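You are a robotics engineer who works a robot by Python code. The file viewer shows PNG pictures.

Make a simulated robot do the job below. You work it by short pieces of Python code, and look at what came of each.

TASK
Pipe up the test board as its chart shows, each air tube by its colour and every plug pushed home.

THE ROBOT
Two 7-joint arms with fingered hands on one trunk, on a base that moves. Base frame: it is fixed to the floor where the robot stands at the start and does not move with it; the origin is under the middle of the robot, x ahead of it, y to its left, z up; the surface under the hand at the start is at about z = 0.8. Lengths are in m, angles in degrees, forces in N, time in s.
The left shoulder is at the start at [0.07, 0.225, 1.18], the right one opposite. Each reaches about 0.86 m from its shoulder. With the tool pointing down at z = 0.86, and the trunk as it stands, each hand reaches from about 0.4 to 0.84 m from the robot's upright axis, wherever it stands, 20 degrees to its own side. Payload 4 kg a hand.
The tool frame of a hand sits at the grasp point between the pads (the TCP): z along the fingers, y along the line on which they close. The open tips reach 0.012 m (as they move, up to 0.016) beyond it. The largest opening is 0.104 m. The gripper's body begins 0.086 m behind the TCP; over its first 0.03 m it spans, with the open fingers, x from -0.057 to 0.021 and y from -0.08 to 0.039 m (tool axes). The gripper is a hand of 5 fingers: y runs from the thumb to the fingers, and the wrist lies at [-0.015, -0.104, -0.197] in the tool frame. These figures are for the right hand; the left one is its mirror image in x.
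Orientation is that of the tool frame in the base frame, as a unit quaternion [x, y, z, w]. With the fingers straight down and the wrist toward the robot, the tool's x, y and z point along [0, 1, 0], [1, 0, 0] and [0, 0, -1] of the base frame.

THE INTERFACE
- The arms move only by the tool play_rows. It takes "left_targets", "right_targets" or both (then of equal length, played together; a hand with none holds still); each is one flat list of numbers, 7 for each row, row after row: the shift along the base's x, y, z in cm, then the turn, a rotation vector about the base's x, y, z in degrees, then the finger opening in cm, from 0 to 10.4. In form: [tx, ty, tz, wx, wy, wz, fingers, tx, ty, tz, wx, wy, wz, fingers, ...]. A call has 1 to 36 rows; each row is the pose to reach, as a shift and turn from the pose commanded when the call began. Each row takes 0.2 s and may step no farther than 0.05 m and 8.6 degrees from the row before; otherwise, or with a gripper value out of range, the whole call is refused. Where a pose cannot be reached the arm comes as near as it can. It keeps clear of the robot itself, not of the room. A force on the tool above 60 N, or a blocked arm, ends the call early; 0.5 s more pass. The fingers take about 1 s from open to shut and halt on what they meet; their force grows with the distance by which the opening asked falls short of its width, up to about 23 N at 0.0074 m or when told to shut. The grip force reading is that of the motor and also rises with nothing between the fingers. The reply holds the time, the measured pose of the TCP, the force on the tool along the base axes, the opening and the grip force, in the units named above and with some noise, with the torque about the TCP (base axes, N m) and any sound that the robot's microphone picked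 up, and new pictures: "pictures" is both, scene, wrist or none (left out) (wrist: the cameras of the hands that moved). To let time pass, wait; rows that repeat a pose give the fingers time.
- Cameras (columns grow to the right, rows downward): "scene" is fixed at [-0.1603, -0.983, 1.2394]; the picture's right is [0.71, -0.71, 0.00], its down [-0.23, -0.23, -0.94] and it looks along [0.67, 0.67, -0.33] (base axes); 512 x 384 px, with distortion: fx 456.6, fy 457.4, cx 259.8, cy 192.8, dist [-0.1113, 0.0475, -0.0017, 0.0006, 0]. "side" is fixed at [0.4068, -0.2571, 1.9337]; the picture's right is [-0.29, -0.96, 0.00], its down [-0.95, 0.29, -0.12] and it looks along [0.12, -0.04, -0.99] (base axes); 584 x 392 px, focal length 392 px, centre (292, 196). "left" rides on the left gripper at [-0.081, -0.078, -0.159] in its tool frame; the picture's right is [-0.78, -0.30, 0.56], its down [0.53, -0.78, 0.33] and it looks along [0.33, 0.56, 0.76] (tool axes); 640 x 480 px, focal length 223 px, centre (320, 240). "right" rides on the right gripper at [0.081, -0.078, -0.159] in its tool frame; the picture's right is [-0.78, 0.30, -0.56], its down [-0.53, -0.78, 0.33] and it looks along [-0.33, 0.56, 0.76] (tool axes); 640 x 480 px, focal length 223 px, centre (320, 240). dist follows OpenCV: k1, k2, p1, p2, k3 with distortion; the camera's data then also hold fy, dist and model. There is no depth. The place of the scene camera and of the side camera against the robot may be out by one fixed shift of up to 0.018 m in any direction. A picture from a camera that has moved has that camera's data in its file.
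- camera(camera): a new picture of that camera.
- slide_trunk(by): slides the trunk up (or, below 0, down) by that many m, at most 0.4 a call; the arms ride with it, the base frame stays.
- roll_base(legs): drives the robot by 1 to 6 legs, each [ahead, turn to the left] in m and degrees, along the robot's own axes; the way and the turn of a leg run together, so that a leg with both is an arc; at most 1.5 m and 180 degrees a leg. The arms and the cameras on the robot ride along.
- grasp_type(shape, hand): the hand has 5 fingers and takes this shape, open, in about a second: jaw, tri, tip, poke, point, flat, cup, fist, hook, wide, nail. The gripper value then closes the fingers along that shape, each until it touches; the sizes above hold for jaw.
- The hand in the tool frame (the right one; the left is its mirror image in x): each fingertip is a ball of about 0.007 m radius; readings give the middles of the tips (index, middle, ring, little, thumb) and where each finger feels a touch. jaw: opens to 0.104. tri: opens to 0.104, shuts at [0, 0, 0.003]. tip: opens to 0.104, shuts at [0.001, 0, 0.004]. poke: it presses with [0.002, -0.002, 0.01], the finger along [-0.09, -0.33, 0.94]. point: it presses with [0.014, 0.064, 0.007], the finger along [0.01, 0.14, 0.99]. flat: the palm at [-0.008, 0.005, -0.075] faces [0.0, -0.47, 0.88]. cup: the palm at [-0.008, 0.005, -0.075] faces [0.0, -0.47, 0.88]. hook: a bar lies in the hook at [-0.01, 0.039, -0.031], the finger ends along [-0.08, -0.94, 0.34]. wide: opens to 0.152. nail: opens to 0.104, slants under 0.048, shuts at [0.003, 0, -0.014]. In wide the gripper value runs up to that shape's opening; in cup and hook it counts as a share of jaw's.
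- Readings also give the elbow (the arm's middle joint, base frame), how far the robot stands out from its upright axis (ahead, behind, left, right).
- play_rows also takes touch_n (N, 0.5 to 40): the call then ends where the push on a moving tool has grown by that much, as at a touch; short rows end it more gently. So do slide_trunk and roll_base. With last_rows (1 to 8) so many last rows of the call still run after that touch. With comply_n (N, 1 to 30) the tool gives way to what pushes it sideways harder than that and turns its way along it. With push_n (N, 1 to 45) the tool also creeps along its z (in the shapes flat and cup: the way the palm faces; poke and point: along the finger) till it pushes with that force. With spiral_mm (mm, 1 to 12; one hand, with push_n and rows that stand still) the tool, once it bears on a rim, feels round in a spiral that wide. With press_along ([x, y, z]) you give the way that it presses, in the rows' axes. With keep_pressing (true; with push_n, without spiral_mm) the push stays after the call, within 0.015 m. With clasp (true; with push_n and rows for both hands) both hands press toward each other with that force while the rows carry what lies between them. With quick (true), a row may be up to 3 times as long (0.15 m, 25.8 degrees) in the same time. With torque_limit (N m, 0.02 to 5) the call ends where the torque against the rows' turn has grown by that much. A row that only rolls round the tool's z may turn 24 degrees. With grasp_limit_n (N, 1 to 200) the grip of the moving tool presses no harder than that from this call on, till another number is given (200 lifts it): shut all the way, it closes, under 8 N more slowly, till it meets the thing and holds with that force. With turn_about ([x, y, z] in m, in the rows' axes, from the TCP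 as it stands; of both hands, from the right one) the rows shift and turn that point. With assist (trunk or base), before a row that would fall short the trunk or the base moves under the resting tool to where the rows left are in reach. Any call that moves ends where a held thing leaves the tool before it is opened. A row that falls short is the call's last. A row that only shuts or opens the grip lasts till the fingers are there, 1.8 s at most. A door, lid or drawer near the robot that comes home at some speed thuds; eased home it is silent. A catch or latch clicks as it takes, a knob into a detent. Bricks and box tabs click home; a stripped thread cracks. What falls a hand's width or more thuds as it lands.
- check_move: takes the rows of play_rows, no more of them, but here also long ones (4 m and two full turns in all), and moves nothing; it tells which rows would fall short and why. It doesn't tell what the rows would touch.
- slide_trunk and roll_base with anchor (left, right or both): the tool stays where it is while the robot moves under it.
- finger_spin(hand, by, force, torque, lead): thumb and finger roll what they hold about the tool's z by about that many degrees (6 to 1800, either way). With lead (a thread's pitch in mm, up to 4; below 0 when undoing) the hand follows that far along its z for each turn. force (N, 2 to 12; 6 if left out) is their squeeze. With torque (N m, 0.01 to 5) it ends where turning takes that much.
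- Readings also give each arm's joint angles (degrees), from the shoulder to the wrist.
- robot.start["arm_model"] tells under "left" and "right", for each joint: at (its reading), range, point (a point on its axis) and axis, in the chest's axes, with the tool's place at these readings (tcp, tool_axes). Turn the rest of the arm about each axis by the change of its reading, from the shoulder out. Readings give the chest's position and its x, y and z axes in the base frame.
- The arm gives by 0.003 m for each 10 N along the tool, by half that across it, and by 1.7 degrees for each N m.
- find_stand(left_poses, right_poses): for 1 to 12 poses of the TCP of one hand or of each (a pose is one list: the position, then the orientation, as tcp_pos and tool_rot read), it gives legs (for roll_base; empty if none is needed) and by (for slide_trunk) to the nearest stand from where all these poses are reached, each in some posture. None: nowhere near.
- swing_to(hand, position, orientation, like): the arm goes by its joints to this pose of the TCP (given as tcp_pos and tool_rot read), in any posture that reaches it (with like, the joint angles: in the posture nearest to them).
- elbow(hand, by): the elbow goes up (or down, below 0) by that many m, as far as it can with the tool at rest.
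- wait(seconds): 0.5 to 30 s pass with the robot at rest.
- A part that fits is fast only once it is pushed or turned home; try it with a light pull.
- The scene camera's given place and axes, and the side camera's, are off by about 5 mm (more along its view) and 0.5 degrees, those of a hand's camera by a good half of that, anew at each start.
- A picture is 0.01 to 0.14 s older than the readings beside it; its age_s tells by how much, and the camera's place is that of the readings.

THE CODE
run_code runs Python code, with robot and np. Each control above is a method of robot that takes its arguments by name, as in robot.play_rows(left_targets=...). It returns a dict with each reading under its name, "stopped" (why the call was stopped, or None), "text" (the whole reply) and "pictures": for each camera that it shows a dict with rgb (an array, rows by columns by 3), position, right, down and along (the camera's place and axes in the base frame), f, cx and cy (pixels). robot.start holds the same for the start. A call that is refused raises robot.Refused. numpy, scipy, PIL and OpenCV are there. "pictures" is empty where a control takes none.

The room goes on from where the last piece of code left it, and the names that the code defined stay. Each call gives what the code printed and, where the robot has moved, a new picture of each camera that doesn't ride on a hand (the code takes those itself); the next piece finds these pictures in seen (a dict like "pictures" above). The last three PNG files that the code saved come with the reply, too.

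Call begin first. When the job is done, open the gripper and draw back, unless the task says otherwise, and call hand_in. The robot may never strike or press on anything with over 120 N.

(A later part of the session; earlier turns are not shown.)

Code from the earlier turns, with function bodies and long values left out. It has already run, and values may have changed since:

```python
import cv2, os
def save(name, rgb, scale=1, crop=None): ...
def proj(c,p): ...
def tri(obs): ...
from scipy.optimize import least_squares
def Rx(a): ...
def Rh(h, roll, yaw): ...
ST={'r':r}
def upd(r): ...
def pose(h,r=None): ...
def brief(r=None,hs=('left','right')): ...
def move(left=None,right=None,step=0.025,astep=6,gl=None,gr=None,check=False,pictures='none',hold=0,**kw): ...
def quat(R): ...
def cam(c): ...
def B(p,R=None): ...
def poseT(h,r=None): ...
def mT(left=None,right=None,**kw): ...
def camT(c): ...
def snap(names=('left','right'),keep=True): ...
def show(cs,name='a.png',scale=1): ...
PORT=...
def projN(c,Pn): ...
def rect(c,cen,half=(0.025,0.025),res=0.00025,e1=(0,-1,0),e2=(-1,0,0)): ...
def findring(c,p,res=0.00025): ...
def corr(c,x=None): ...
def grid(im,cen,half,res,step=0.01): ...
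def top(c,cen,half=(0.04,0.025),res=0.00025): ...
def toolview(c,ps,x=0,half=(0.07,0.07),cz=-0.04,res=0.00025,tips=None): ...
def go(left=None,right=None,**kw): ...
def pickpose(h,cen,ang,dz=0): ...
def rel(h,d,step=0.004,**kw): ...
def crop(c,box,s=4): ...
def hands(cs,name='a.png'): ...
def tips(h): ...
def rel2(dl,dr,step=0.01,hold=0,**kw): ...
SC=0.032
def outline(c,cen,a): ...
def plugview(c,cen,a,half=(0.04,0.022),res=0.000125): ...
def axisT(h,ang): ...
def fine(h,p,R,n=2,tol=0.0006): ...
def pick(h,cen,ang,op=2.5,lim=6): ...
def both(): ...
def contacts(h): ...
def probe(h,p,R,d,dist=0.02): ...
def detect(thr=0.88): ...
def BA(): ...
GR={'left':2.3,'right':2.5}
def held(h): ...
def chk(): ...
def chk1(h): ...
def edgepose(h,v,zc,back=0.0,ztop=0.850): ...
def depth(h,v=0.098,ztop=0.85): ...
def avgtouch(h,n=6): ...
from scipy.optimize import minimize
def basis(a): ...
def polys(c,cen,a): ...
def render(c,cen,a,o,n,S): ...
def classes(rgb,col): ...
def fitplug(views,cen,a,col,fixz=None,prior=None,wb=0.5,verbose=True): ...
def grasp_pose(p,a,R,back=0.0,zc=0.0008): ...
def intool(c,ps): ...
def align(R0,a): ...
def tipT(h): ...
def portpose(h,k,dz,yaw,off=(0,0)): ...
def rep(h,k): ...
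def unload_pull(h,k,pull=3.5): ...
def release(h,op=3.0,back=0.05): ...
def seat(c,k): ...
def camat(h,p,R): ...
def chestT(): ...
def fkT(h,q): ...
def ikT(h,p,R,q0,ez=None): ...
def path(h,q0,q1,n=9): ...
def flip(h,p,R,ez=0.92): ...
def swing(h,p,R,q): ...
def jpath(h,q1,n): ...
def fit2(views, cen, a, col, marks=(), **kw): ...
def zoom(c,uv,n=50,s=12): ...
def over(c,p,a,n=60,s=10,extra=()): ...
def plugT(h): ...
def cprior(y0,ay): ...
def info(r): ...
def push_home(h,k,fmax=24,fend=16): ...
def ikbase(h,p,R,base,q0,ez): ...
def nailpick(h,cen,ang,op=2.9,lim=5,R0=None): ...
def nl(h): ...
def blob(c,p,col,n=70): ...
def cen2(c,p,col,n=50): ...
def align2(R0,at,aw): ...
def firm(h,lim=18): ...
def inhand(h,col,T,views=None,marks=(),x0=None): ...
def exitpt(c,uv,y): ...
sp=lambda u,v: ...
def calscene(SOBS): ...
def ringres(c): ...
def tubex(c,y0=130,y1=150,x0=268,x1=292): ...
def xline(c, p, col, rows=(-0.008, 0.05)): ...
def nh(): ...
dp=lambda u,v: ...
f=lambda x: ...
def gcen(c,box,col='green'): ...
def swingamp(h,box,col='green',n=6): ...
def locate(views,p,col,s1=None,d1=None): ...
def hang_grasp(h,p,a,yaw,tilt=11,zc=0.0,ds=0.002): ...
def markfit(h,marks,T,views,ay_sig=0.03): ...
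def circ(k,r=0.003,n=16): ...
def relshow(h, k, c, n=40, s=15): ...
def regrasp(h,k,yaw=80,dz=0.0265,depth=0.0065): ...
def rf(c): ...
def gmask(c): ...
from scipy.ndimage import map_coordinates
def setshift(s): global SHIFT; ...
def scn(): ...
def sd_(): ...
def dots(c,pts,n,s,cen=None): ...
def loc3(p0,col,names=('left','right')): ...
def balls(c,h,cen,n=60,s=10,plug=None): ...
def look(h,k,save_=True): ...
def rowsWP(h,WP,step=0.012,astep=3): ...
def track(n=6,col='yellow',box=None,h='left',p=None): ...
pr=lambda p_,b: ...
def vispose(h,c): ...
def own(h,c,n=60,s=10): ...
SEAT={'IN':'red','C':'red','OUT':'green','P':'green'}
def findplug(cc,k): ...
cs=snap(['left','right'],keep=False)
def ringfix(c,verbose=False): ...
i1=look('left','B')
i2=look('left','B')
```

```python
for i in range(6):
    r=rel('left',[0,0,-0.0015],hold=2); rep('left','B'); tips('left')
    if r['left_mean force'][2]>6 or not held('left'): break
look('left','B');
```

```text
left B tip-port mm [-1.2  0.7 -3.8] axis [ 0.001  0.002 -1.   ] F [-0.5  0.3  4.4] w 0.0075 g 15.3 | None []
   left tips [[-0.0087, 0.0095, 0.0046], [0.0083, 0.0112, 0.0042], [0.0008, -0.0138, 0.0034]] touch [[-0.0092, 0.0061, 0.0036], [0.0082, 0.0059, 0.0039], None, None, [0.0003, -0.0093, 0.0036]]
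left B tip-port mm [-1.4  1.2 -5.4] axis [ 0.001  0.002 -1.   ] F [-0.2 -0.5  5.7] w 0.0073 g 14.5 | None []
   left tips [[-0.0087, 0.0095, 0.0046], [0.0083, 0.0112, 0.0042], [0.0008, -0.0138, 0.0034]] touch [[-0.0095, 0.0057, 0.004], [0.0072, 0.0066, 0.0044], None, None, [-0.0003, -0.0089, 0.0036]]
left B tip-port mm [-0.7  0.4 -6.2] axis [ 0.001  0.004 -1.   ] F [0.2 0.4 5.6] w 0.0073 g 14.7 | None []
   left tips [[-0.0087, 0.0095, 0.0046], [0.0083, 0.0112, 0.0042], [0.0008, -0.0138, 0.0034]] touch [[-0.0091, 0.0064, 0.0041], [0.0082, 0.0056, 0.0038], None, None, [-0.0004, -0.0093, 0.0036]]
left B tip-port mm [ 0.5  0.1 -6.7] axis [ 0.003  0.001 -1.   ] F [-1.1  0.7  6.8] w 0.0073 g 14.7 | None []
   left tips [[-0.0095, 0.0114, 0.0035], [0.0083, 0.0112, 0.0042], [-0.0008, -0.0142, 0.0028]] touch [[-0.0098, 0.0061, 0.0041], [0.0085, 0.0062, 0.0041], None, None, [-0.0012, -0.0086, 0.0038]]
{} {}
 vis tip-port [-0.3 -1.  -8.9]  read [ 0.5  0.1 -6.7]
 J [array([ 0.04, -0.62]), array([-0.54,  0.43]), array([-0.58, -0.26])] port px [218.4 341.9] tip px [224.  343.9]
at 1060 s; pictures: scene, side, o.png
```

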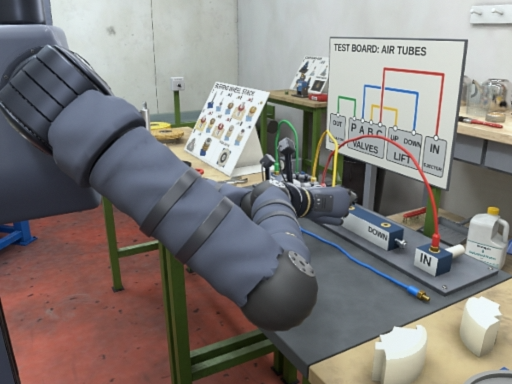

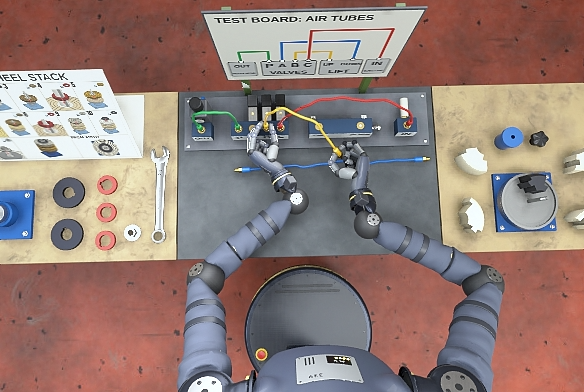

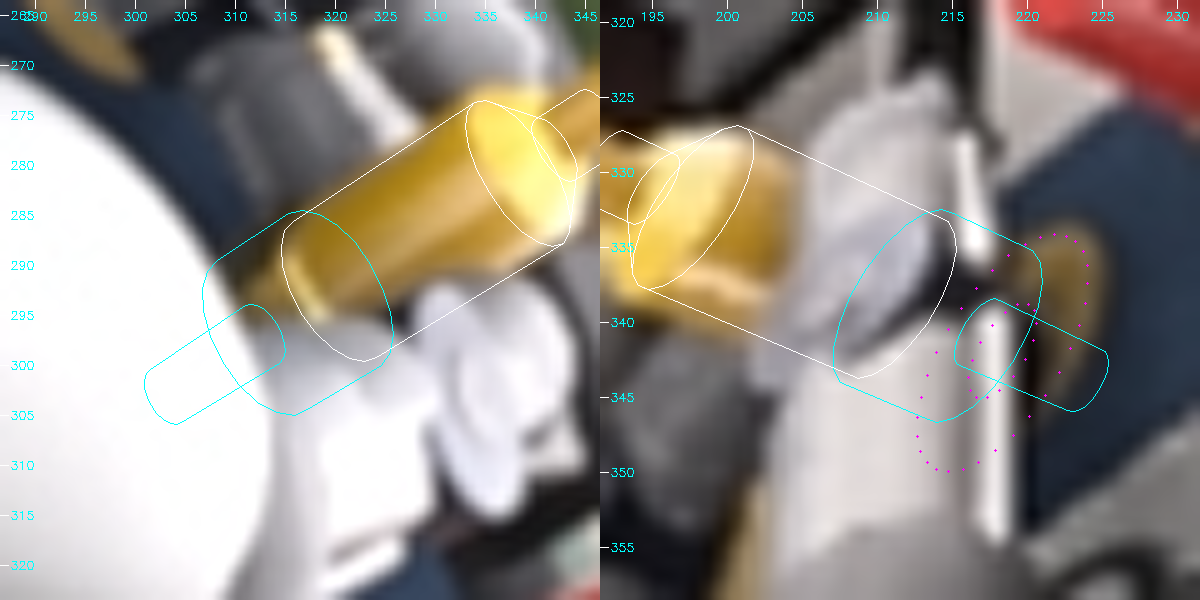

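```python
rel('left',[0,0,0],hold=3,grasp_limit_n=21); tips('left'); chk()
sn=push_home('left','B'); print(sn); look('left','B'); tips('right')
```

```text
left tips [[-0.0101, 0.0113, 0.0047], [0.0101, 0.0111, 0.0034], [-0.0008, -0.0127, 0.0029]] touch [[-0.0095, 0.0061, 0.0037], [0.0108, 0.0058, 0.0045], None, None, [-0.0008, -0.009, 0.0026]]
left B tip-port mm [ 1.1  0.3 -7.9] axis [ 0.007 -0.    -1.   ] F [-0.3  0.6  8.4] w 0.0069 g 21.5 | None []
left B tip-port mm [ 1.9  0.6 -8.6] axis [ 0.009 -0.    -1.   ] F [-0.4  0.   9.9] w 0.0068 g 20.8 | None []
left B tip-port mm [ 1.6  1.  -8.8] axis [ 0.01   0.003 -1.   ] F [ 0.7 -0.  12. ] w 0.0068 g 20.8 | None []
left B tip-port mm [  0.3   0.7 -11.7] axis [ 0.011 -0.001 -1.   ] F [-0.3 -0.4 13.9] w 0.0062 g 21.1 | None []
left B tip-port mm [  0.2   0.6 -12.2] axis [ 0.016 -0.001 -1.   ] F [-0.1 -0.2 15.9] w 0.0067 g 21.2 | None []
left B tip-port mm [ -0.7   0.2 -15.2] axis [ 0.012 -0.003 -1.   ] F [ 0.1  0.1 13.9] w 0.0066 g 20.9 | None ['heard: snap']
left B tip-port mm [ -0.8   0.  -15.3] axis [ 0.013 -0.003 -1.   ] F [ 1.8 -0.6 13.4] w 0.0069 g 21.5 | None []
left B tip-port mm [ -0.6   0.1 -15.6] axis [ 0.016 -0.004 -1.   ] F [ 1.  -0.6 16.2] w 0.0068 g 21.3 | None []
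   left tips [[-0.0072, 0.0113, 0.0041], [0.0092, 0.0103, 0.0039], [0.0006, -0.0132, 0.0029]] touch [[-0.0083, 0.0059, 0.0039], [0.0093, 0.0058, 0.0038], None, None, [-0.0005, -0.0091, 0.0029]]
True
{} {}
 vis tip-port [  0.1  -1.9 -15. ]  read [ -0.6   0.1 -15.6]
 J [array([ 0.04, -0.61]), array([-0.54,  0.43]), array([-0.58, -0.25])] port px [218.7 341.6] tip px [228.2 344.5]
   right tips [[0.0026, 0.0108, -0.0141], [-0.0076, -0.002, -0.0579], [0.0033, -0.0144, -0.0151]] touch [[0.0025, 0.0068, -0.0144], None, None, None, [0.0024, -0.0079, -0.014]]
at 1067 s; pictures: scene, side, o.png
```

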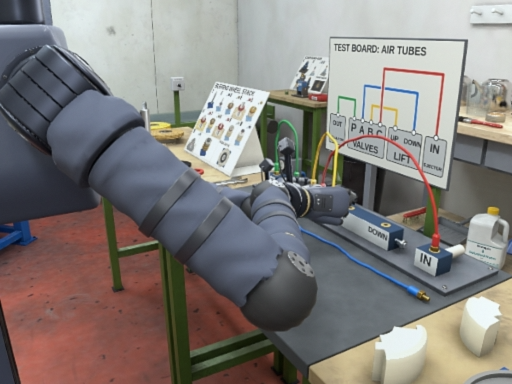

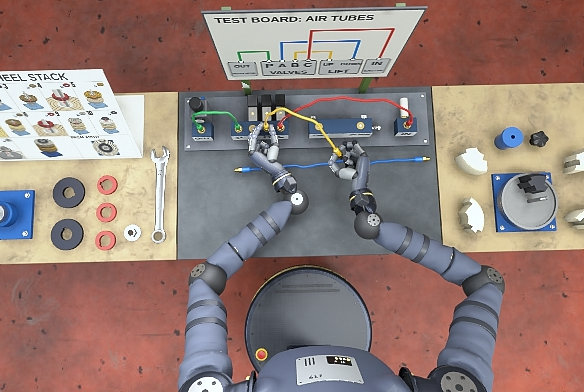

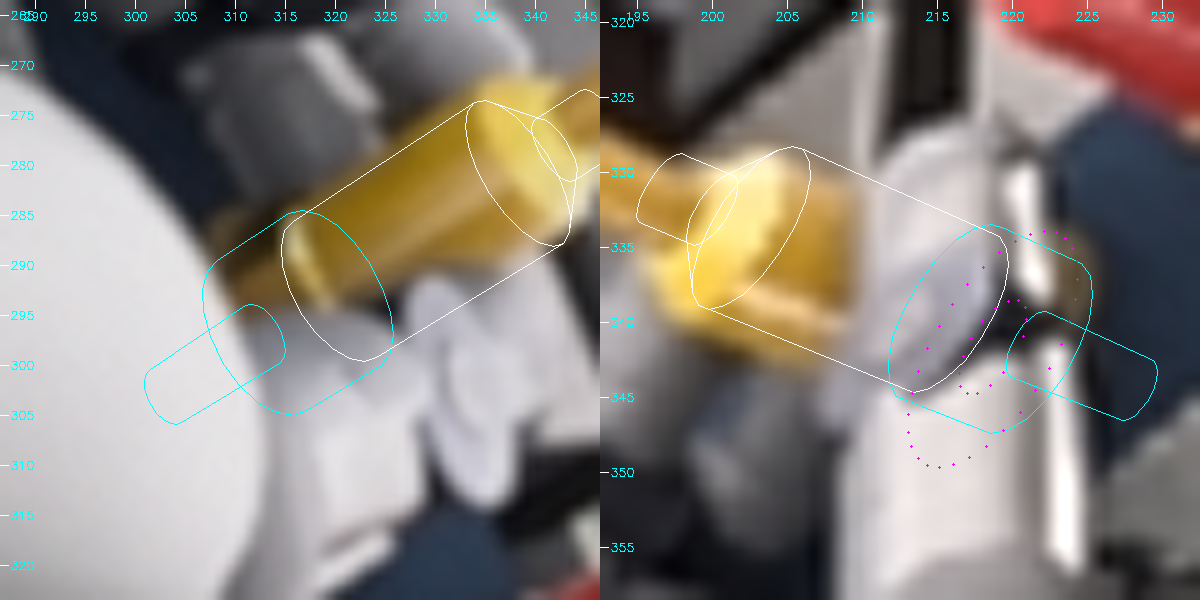

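```python
unload_pull('left','B',pull=1.8); tips('left')
release('left',op=2.2,back=0.06); SEAT['B']='yellow'
cs=snap(['left','right'],keep=False); pL,aL=PORT['B']+[0,0,SC-0.0125],np.array([0,0,-1.])
save('o.png',np.hstack([over(rf(cs[0]),pL,aL,n=60,s=10),over(rf(cs[1]),pL,aL,n=50,s=12)]))
go(left=(np.array([0.66,-0.06,0.90]),Rh('left',82,60)),step=0.012,astep=3)
go(left=(np.array([0.67,-0.10,0.895]),Rh('left',82,35)),step=0.012,astep=3,hold=1); both(); chk1('right')
cs=snap(['left','right'],keep=False); show(cs,'h.png')
```

```text
left B tip-port mm [ -0.5   0.1 -15.1] axis [ 0.01  -0.004 -1.   ] F [-0.3 -0.7 11.9] w 0.0067 g 20.8 | None []
left B tip-port mm [  0.   -0.3 -13.2] axis [ 0.005 -0.006 -1.   ] F [ 0.9 -1.8  5.4] w 0.0067 g 21.5 | None []
left B tip-port mm [ -0.2  -0.5 -12.7] axis [-0.001 -0.005 -1.   ] F [ 1.8 -1.5  2.5] w 0.0066 g 21.2 | None []
left B tip-port mm [ -0.4  -0.2 -12.4] axis [-0.004 -0.004 -1.   ] F [ 1.6 -2.  -0.4] w 0.0063 g 21.4 | None []
left B tip-port mm [ -0.3  -0.1 -12.2] axis [-0.004 -0.007 -1.   ] F [ 1.2 -3.1 -2.7] w 0.0066 g 21.4 | None []
   left tips [[-0.0094, 0.0091, 0.0043], [0.0092, 0.0103, 0.0039], [0.0022, -0.0137, 0.003]] touch [[-0.009, 0.0052, 0.0035], [0.009, 0.0062, 0.0038], None, None, [0.0027, -0.0096, 0.0018]]
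t 1074.7 stopped None
  left pT [ 0.7109 -0.0688  0.879 ] F [-0.1, -0.6, 0.4] w 0.0219 g 0.1 q [ 33.  19. -65.  89. 131.  88.  -1.] elb [0.33 0.11 0.91]
   left tips [[-0.0079, 0.0184, 0.0047], [0.0083, 0.0178, 0.0042], [0.0006, -0.019, 0.0028]] touch None
t 1079.2 stopped None
  left pT [ 0.67   -0.0996  0.8947] F [0.4, -0.8, 0.4] w 0.0219 g 0.0 q [ 36.  47. -71. 107. 137.  40.   5.] elb [0.3  0.25 0.98]
  right pT [ 0.694  -0.2608  0.9047] F [-1.1, -0.3, -0.1] w 0.0097 g 7.6 q [ 41.  35. -68. 107. -19. -56. 155.] elb [ 0.33 -0.6   0.96]
   left tips [[-0.0079, 0.0184, 0.0047], [0.0083, 0.0178, 0.0042], [0.0006, -0.019, 0.0028]] touch None
   right tips [[0.0026, 0.0108, -0.0141], [-0.0076, -0.002, -0.0579], [0.0033, -0.0144, -0.0151]] touch [[0.0025, 0.0075, -0.0141], None, None, None, [0.003, -0.008, -0.0135]]
at 1079 s; pictures: scene, side, o.png, h.png
```

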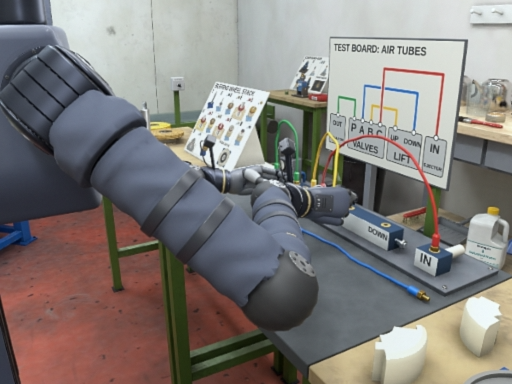

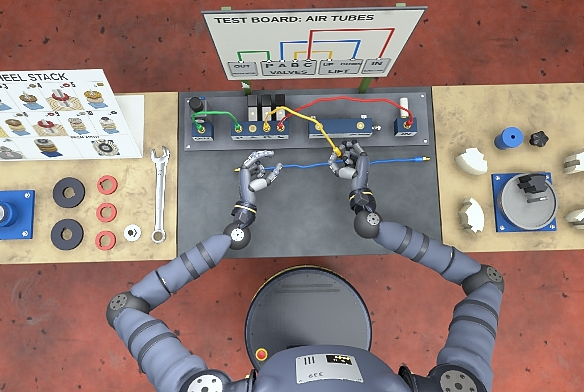

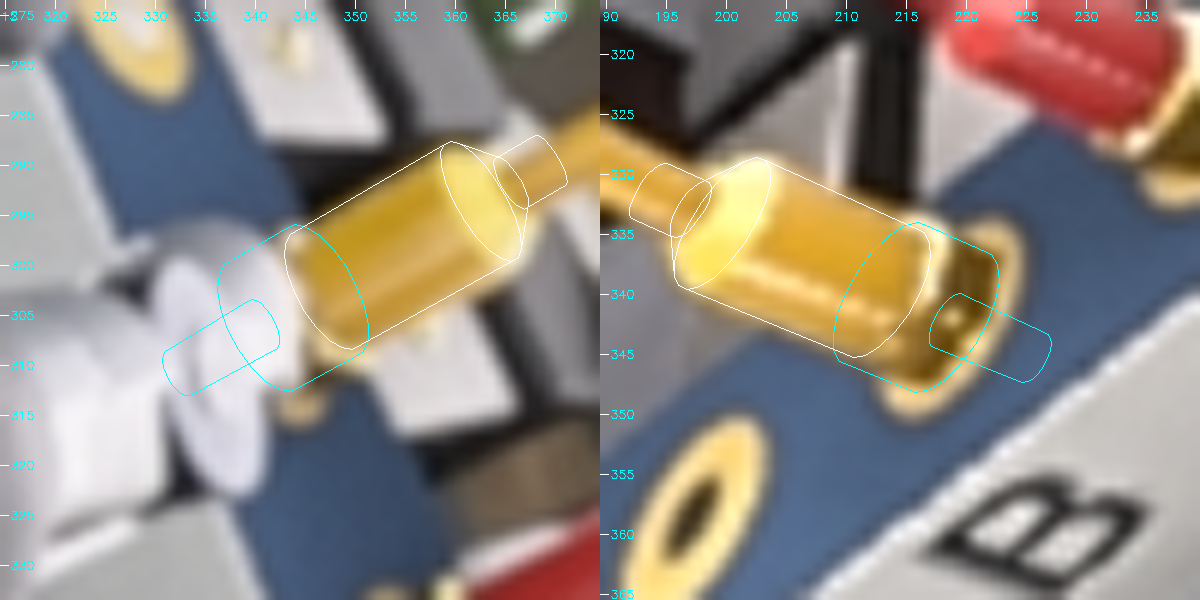

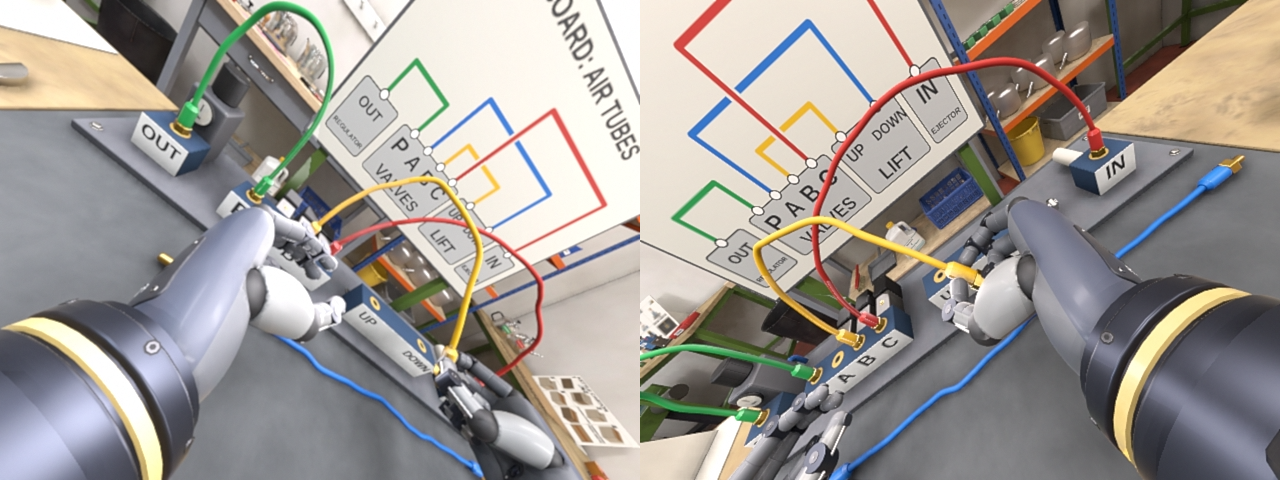

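```python
pR,RR=poseT('right'); pc=pR+RR@np.array([0.003,0,-0.014]); d1=sd_()
save('o.png',np.hstack([dots(cs[0],[pc],75,8),dots(cs[1],[pc],75,8),dots(d1,[pc],40,15)]))
```

```text
at 1079 s; pictures: o.png
```

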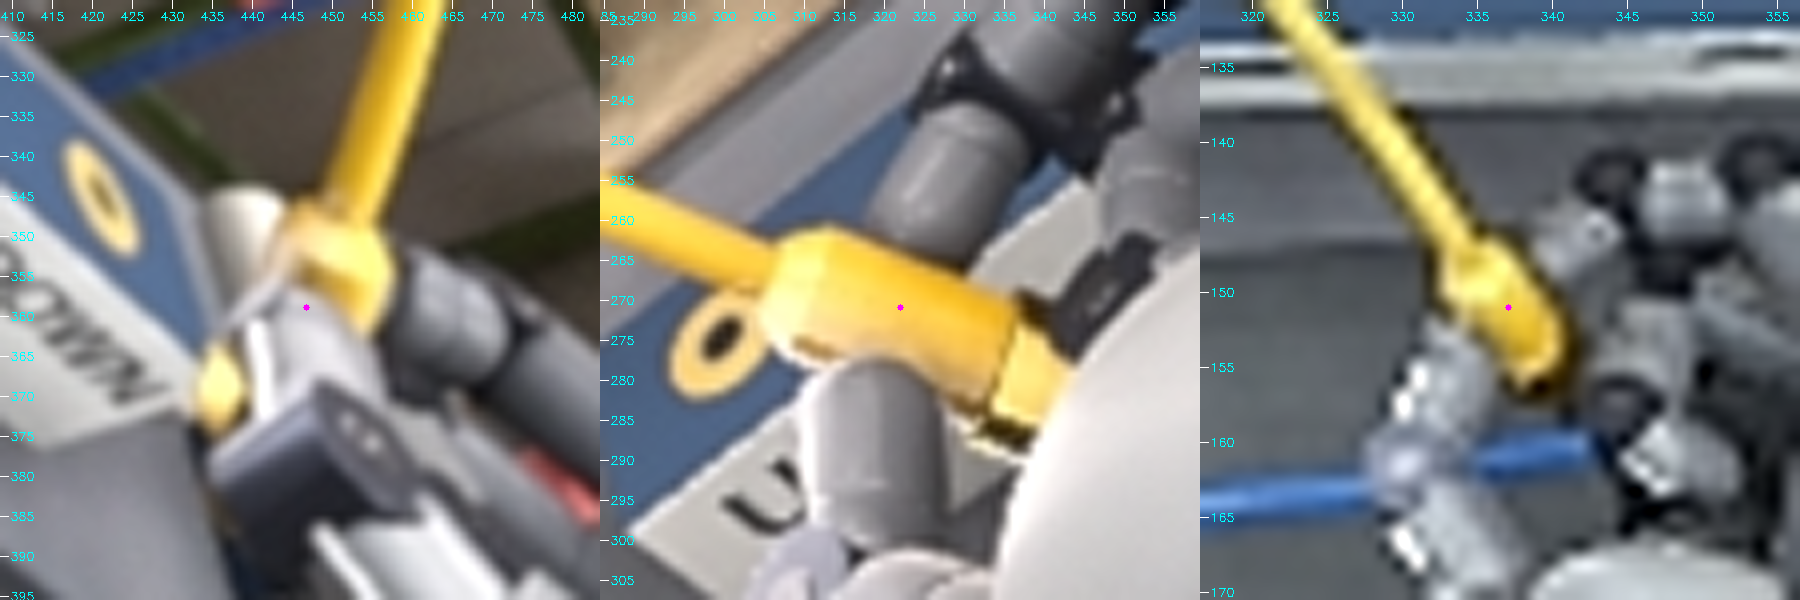

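```python
go(left=(np.array([0.62,-0.10,0.98]),Rh('left',82,25)),step=0.012,astep=3)
go(right=(np.array([0.625,-0.245,0.895]),Rh('right',76,35)),step=0.007,astep=2,hold=1); chk1('right'); upd(robot.wait(seconds=1)); both()
cs=snap(['left','right'],keep=False); d1=sd_(); show(cs,'h.png'); V=[rf(c) for c in cs]
pR,RR=poseT('right'); pc=pR+RR@np.array([0.003,0,-0.014])
save('o.png',np.hstack([dots(cs[0],[pc],150,4,cen=pc+[0.02,0.02,0.07]),dots(cs[1],[pc],150,4,cen=pc+[0.02,0.02,0.06]),dots(d1,[pc],75,8,cen=pc+[0.02,0.02,0.07])]))
```

```text
t 1085.0 stopped None
  left pT [ 0.6204 -0.1028  0.9816] F [-0.06, 0.11, 0.02] w 0.0219 g 0.0 q [ 44.  60. -72. 124. 150.  35.  -3.] elb [0.28 0.3  1.04]
  right pT [ 0.6265 -0.2457  0.8937] F [0.08, -0.36, -0.48] w 0.0097 g 8.2 q [ 21.  35. -55. 115. -30. -45. 150.] elb [ 0.26 -0.6   0.91]
   left tips [[-0.0079, 0.0184, 0.0047], [0.0083, 0.0178, 0.0042], [0.0006, -0.019, 0.0028]] touch None
   right tips [[0.0026, 0.0108, -0.0141], [-0.0076, -0.002, -0.0579], [0.0033, -0.0144, -0.0151]] touch [[0.003, 0.0071, -0.014], None, None, None, [0.003, -0.0084, -0.0137]]
at 1085 s; pictures: scene, side, h.png, o.png
```

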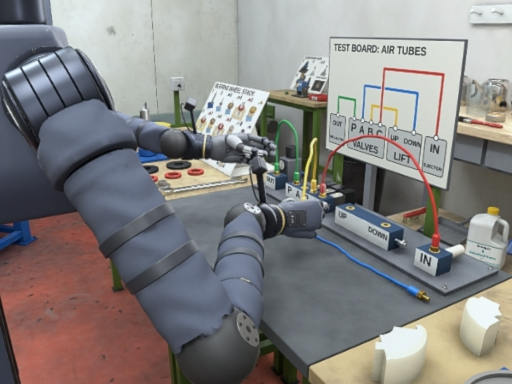

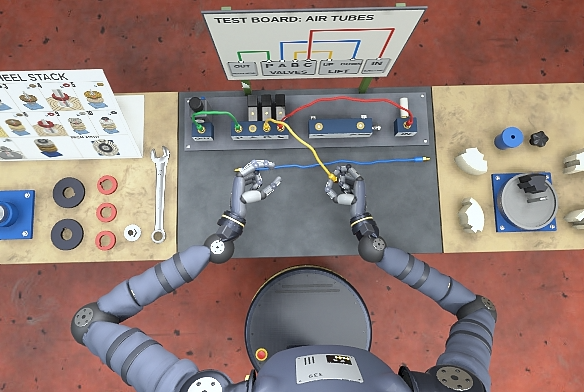

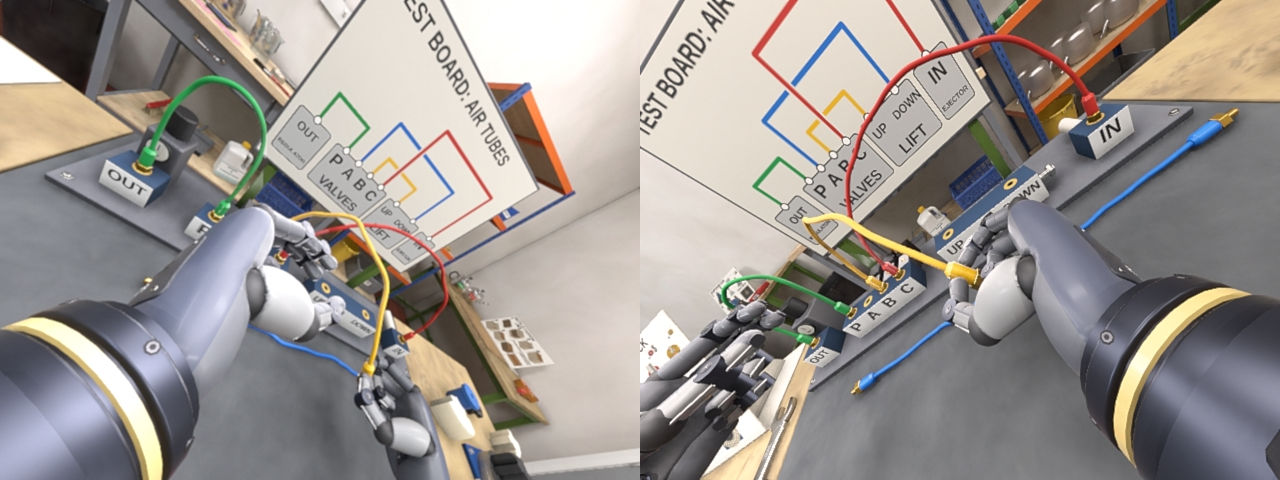

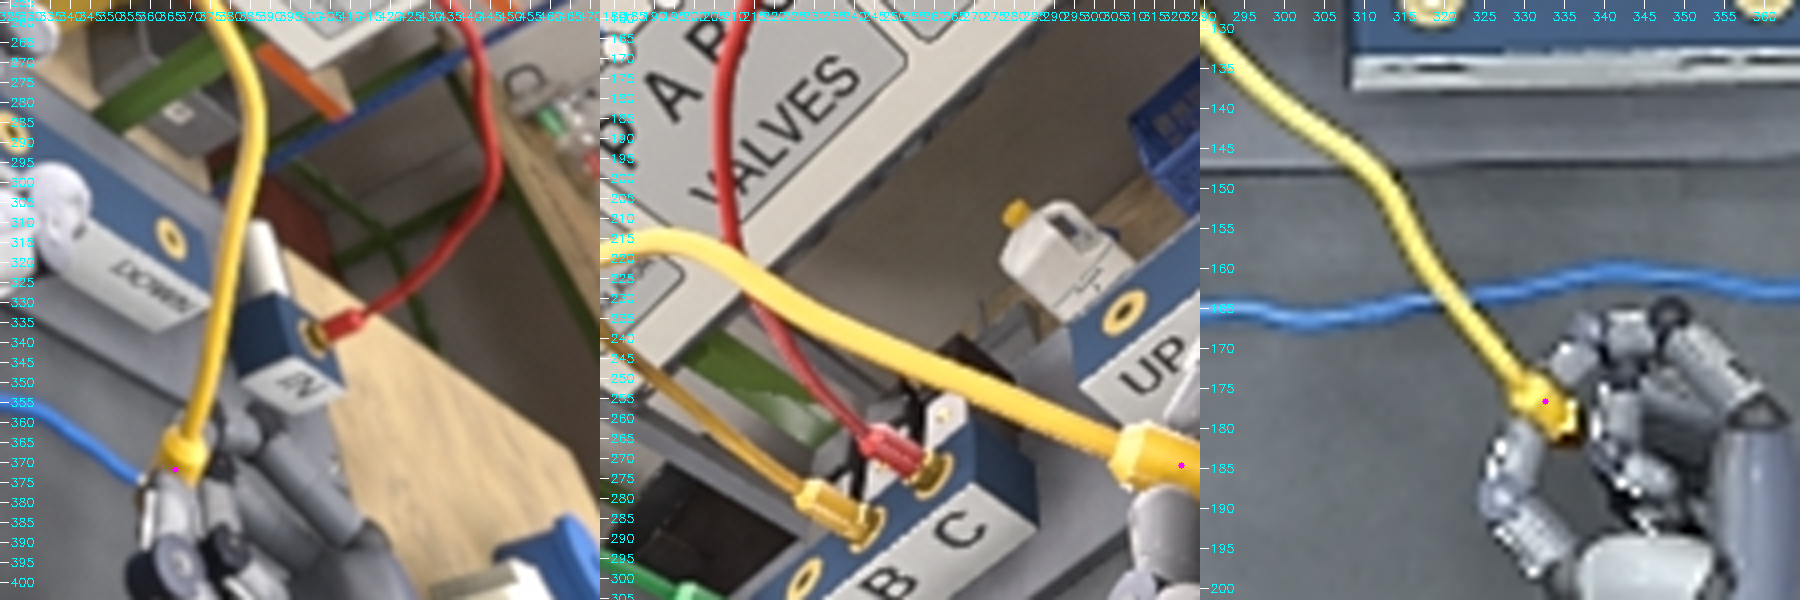

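```python
def tmask(c,col):
    f=np.array(c['rgb']).astype(np.float32); R_,G,Bl=f[...,0],f[...,1],f[...,2]; sm=f.sum(-1)+40
    if col=='yellow': return np.clip(((np.minimum(R_,G)-Bl)/sm-0.08)/0.08,0,1)
    return classes(np.array(c['rgb']),col)[0]
def trace(views,p,d,col,n=14,ds=0.01):
    Ms=[]
    for c in views:
        w=0.006*c['f']/((p-c['position'])@c['along']); Ms.append(cv2.GaussianBlur(tmask(c,col),(0,0),max(0.7,w*0.45)))
    P_=[np.array(p,float)]; d=np.array(d,float); d/=np.linalg.norm(d); S=[]
    for i in range(n):
        e1,e2=basis(d); best=None
        for x in np.linspace(-.5,.5,21):
            for y in np.linspace(-.5,.5,21):
                dd=d+x*e1+y*e2; dd/=np.linalg.norm(dd); q=P_[-1]+dd*ds
                sc=[map_coordinates(M,[[u[1]],[u[0]]],order=1)[0] for M,u in zip(Ms,[proj(c,q) for c in views])]; s=sum(sc)-0.15*(x*x+y*y)
                if best is None or s>best[0]: best=(s,q,dd,sc)
        P_.append(best[1]); d=0.6*d+0.4*best[2]; d/=np.linalg.norm(d); S.append(best[3])
    return np.array(P_),np.array(S)
dd=corr(d1); dd['name']='none'
pb,res=tri([(V[0],370,361.5),(V[1],305.5,266),(dd,329,173)]); print(pb,res)
TP,S=trace(V+[dd],pb,[0.4,0.4,0.8],'yellow',n=13); print(np.c_[TP[1:],S].round(4))
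save('o.png',np.hstack([dots(V[0],TP,150,4,cen=TP[6]),dots(V[1],TP,150,4,cen=TP[6]),dots(dd,TP,75,8,cen=TP[6])]))
```

```text
[ 0.6259 -0.2469  0.9124] [array([-1.2, -0.8]), array([-1.1, -0.8]), array([0.5, 0.5])]
[[ 0.6267 -0.2424  0.9214  0.8147  0.7382  0.8891]
 [ 0.63   -0.2373  0.9293  0.7382  0.809   0.8268]
 [ 0.6348 -0.2331  0.937   0.8228  0.8259  0.8319]
 [ 0.6381 -0.2277  0.9447  0.8622  0.8118  0.7933]
 [ 0.6426 -0.2222  0.9518  0.8113  0.7491  0.4729]
 [ 0.649  -0.2179  0.9582  0.7812  0.696   0.5924]
 [ 0.6539 -0.2127  0.9651  0.7012  0.7317  0.7457]
 [ 0.6588 -0.2089  0.973   0.8627  0.6993  0.7682]
 [ 0.6654 -0.2055  0.9797  0.8313  0.598   0.7514]
 [ 0.6706 -0.2012  0.9871  0.8827  0.4963  0.7612]
 [ 0.6755 -0.1949  0.9931  0.8453  0.4515  0.6226]
 [ 0.6819 -0.1879  0.9964  0.8406  0.4509  0.3599]
 [ 0.6886 -0.1806  0.9977  0.9622  0.4209  0.3009]]
at 1085 s; pictures: o.png
```

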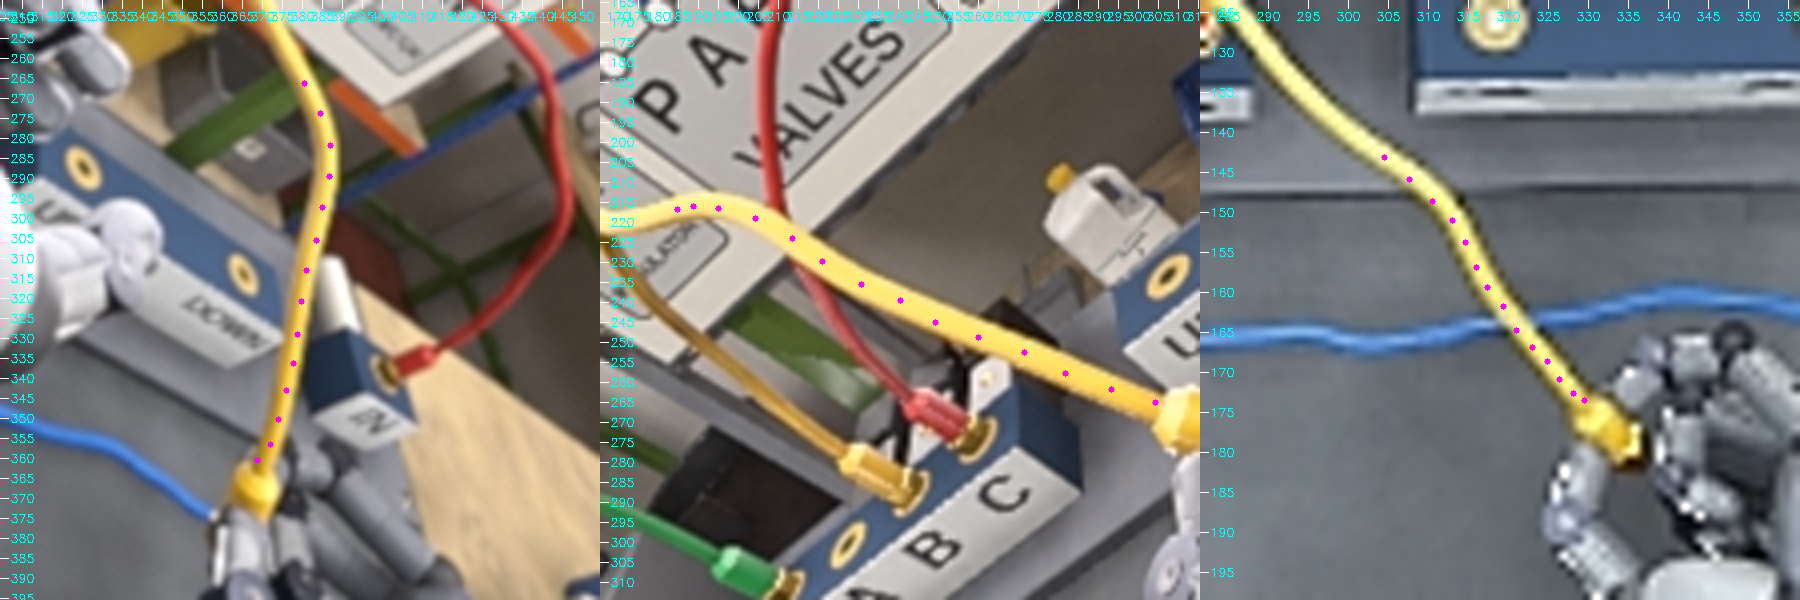

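```python
g=np.array([0.6588,-0.2083,0.9735]); td=-(TP[10]-TP[6]); td/=np.linalg.norm(td); print(td)
xd=td*0.7+np.array([0,0,-0.3]); xd/=np.linalg.norm(xd)
Rg=align2(Rh('left',85,40),np.array([1.,0,0]),xd); print(Rg, Rg.T@td)
ql=np.array(ST['r']['left_joint angles']); print(ikT('left',g,Rg,ql,ez=1.02))
GR['left']=3.8
go(left=(g-Rg[:,2]*0.045,Rg),step=0.01,astep=3,hold=1); both()
cs=snap(['left','right'],keep=False); d1=sd_(); V=[rf(c) for c in cs]
save('o.png',np.hstack([dots(V[0],TP,100,6,cen=g),dots(V[1],TP,150,4,cen=g),dots(d1,TP,75,8,cen=g)]))
```

```text
[-0.5443 -0.4204 -0.7259]
[[-0.405   0.6391  0.6538]
 [-0.3129  0.575  -0.7559]
 [-0.8591 -0.5107 -0.0329]] [ 0.9756 -0.2189 -0.0141]
(array([ 15.6825,   6.2717, -35.4222, 116.5709, 164.    ,  60.5772, -37.9168]), np.float64(0.7485668872001241))
left hand would fall short: row 10, 11, 12, 13 (row 10: joint 5 at its end (1 is at the shoulder); short by 0.004 m and 2.0 degrees; another posture of the arm reaches the last pose; with assist the robot looks for a place from which the rows are in reach)
left fingertips at the last pose, as now bent (base frame): [[0.583, -0.324, 0.972], [0.575, -0.328, 0.957], [0.522, -0.287, 0.958], [0.513, -0.284, 0.949], [0.551, -0.339, 0.984]]
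Traceback (most recent call last):
  File "code186", line 6, in <module>
    go(left=(g-Rg[:,2]*0.045,Rg),step=0.01,astep=3,hold=1); both()
    ~~^^^^^^^^^^^^^^^^^^^^^^^^^^^^^^^^^^^^^^^^^^^^^^^^^^^^
  File "code19", line 3, in go
    if not t.startswith('every'): print(t); raise RuntimeError('not in reach')
                                            ^^^^^^^^^^^^^^^^^^^^^^^^^^^^^^^^^^
RuntimeError: not in reach
at 1085 s; pictures: scene, side
```

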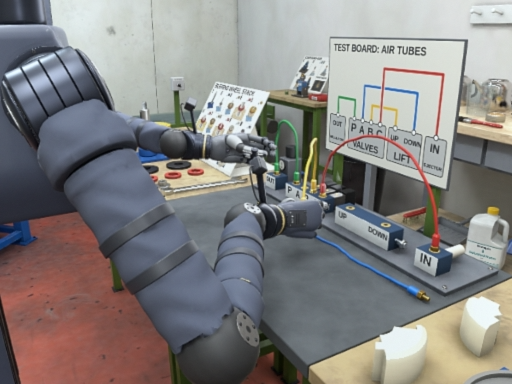

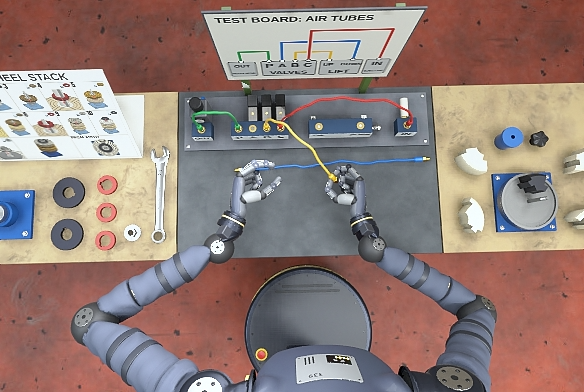

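```python
for fr in (0.55,0.45,0.35,0.25):
    xd=td*fr+np.array([0,0,fr-1]); xd/=np.linalg.norm(xd); Rg=align2(Rh('left',85,40),np.array([1.,0,0]),xd)
    t=robot.check_move(left_targets=rowsWP('left',[(g-Rg[:,2]*0.045,Rg),(g,Rg)],0.01,3))['text']; print(fr,t[:60],Rg.T@td)
    if t.startswith('every'): break
GR['left']=4.0
go(left=(g-Rg[:,2]*0.045,Rg),step=0.01,astep=3,hold=1); both()
cs=snap(['left','right'],keep=False); d1=sd_(); V=[rf(c) for c in cs]
save('o.png',np.hstack([dots(V[0],TP,100,6,cen=g),dots(V[1],TP,150,4,cen=g),dots(d1,TP,75,8,cen=g)]))
```

```text
0.55 every row is in reach
left fingertips at the last pose, as n [ 0.943  -0.3323 -0.0196]
t 1087.7 stopped None
  left pT [ 0.6298 -0.1728  0.9733] F [-0.1, 0.1, -0.3] w 0.0389 g 0.0 q [ 42.  37. -71. 124. 162.  67.   2.] elb [0.34 0.21 0.97]
  right pT [ 0.6258 -0.2446  0.8954] F [-0.7, -1.5, -0.3] w 0.0097 g 8.0 q [ 21.  35. -55. 115. -30. -45. 150.] elb [ 0.26 -0.6   0.91]
   left tips [[-0.0082, 0.0267, 0.0045], [0.0081, 0.0272, 0.0048], [-0.0009, -0.0285, 0.0031]] touch None
   right tips [[0.004, 0.0106, -0.0138], [-0.0076, -0.002, -0.0579], [0.0031, -0.0138, -0.0146]] touch [[0.0029, 0.007, -0.0141], None, None, None, [0.003, -0.0075, -0.0143]]
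at 1088 s; pictures: scene, side, o.png
```

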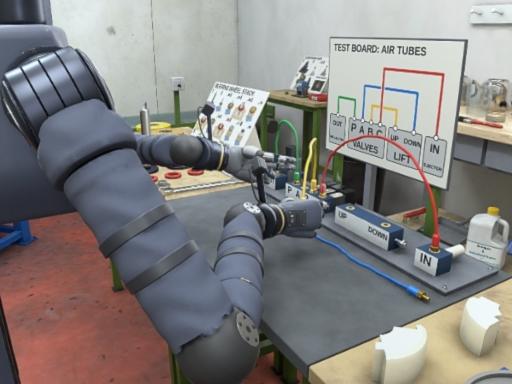

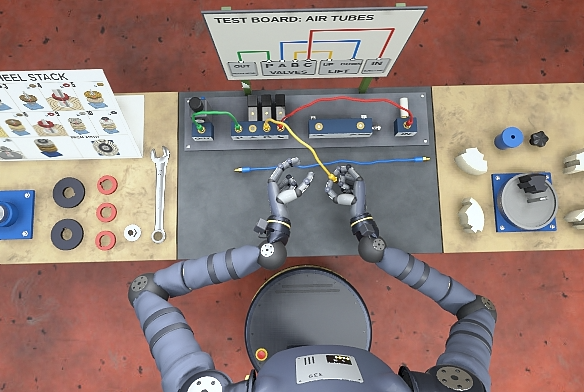

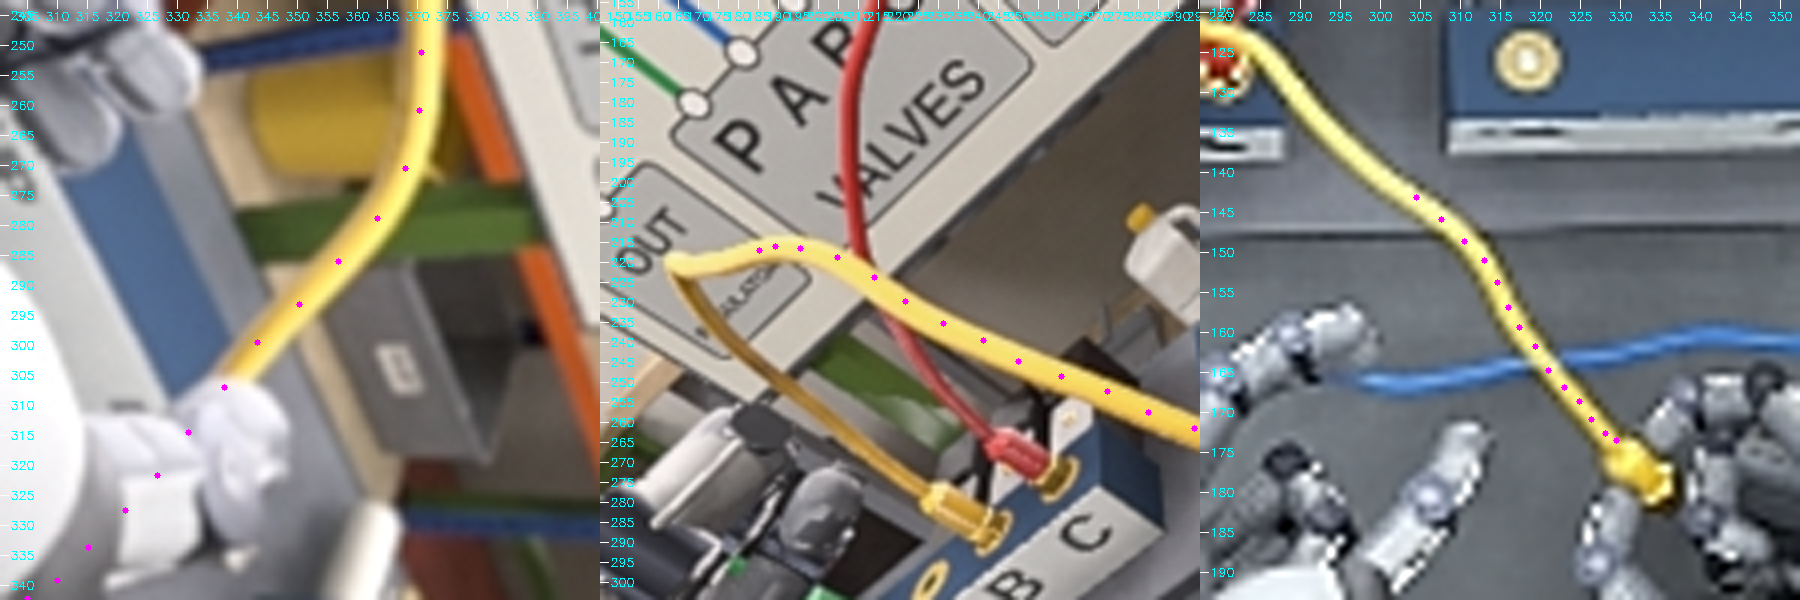

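```python
go(left=(g-Rg@np.array([0,-0.001,0.0022]),Rg),step=0.005,hold=2); brief(hs=['left'])
cs=snap(['left','right'],keep=False); d1=sd_(); i1=np.hstack([balls(cs[0],'left',g,n=80,s=6),balls(cs[1],'left',g,n=120,s=4),balls(d1,'left',g,n=40,s=12)])
rel('left',[0,0,0],hold=2,g=0.0,grasp_limit_n=4); brief(hs=['left']); tips('left'); tips('right')
cs=snap(['left','right'],keep=False); d1=sd_(); i2=np.hstack([balls(cs[0],'left',g,n=80,s=6),balls(cs[1],'left',g,n=120,s=4),balls(d1,'left',g,n=40,s=12)])
save('o.png',np.vstack([i1,i2]))
```

```text
t 1090.0 stopped None
  left pT [ 0.6595 -0.2045  0.9741] F [0.29, 0.33, 0.06] w 0.0389 g 0.1 q [ 40.  29. -65. 116. 163.  65.  -5.] elb [0.35 0.16 0.95]
t 1092.3 stopped None
  left pT [ 0.6596 -0.2046  0.9741] F [0.07, 0.09, 0.21] w 0.0 g 3.4 q [ 40.  28. -65. 116. 163.  65.  -5.] elb [0.35 0.16 0.95]
   left tips [[-0.0104, 0.004, 0.0056], [0.0076, 0.0044, 0.0048], [0.0, -0.0124, 0.0049]] touch None
   right tips [[0.004, 0.0106, -0.0138], [-0.0076, -0.002, -0.0579], [0.0031, -0.0138, -0.0146]] touch [[0.0032, 0.007, -0.014], None, None, None, [0.0029, -0.0083, -0.0131]]
at 1092 s; pictures: scene, side, o.png
```

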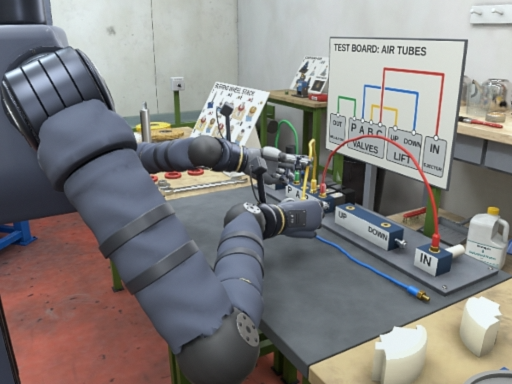

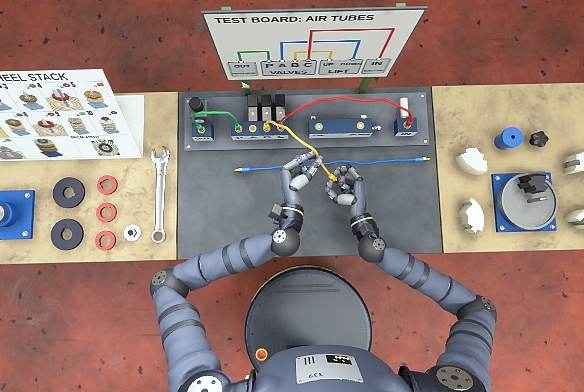

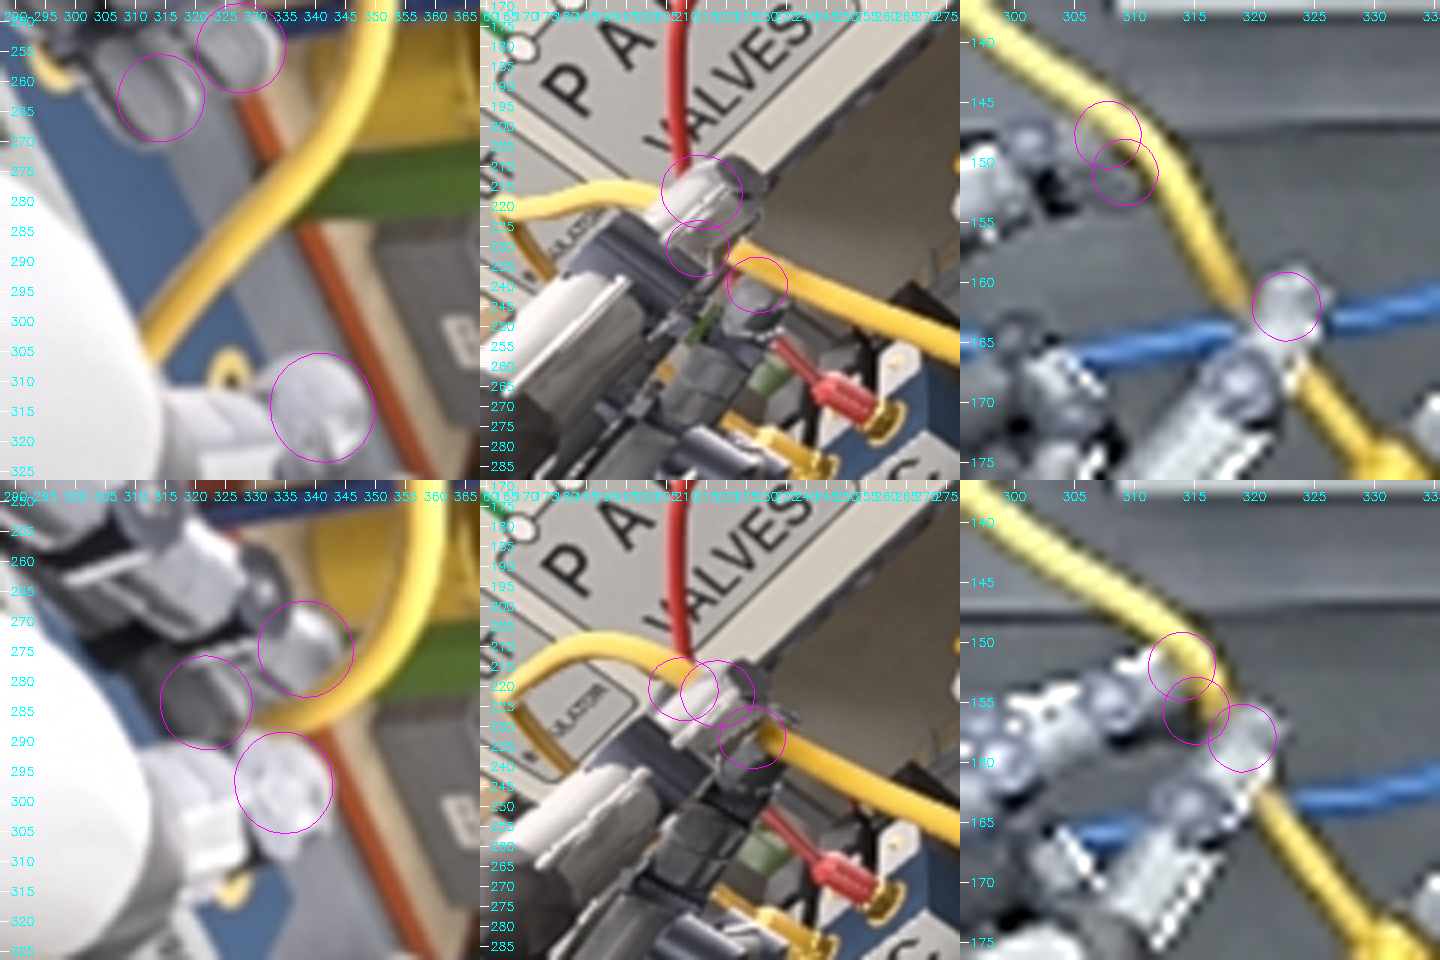

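```python
rel('right',[0,0,0],g=4.0,hold=2); tips('right'); tips('left')
p_,R_=poseT('right'); z=R_[:,2]*[1,1,0]; z/=np.linalg.norm(z); rel('right',-z*0.06,step=0.008,hold=1); tips('left')
upd(robot.wait(seconds=2)); cs=snap(['left','right'],keep=False); d1=sd_(); show(cs,'h.png'); V=[rf(c) for c in cs]
save('o.png',np.hstack([dots(V[0],TP,150,4,cen=TP[2]),dots(V[1],TP,150,4,cen=TP[2]),dots(d1,TP,75,8,cen=g)]))
```

```text
right tips [[0.0011, 0.0271, -0.0129], [-0.0076, -0.0036, -0.047], [0.0015, -0.0281, -0.0154]] touch None
   left tips [[-0.0104, 0.004, 0.0056], [0.0078, 0.0053, 0.0049], [0.0, -0.0124, 0.0049]] touch None
   left tips [[-0.0104, 0.004, 0.0056], [0.0078, 0.0053, 0.0049], [0.0, -0.0124, 0.0049]] touch None
at 1098 s; pictures: scene, side, h.png, o.png
```

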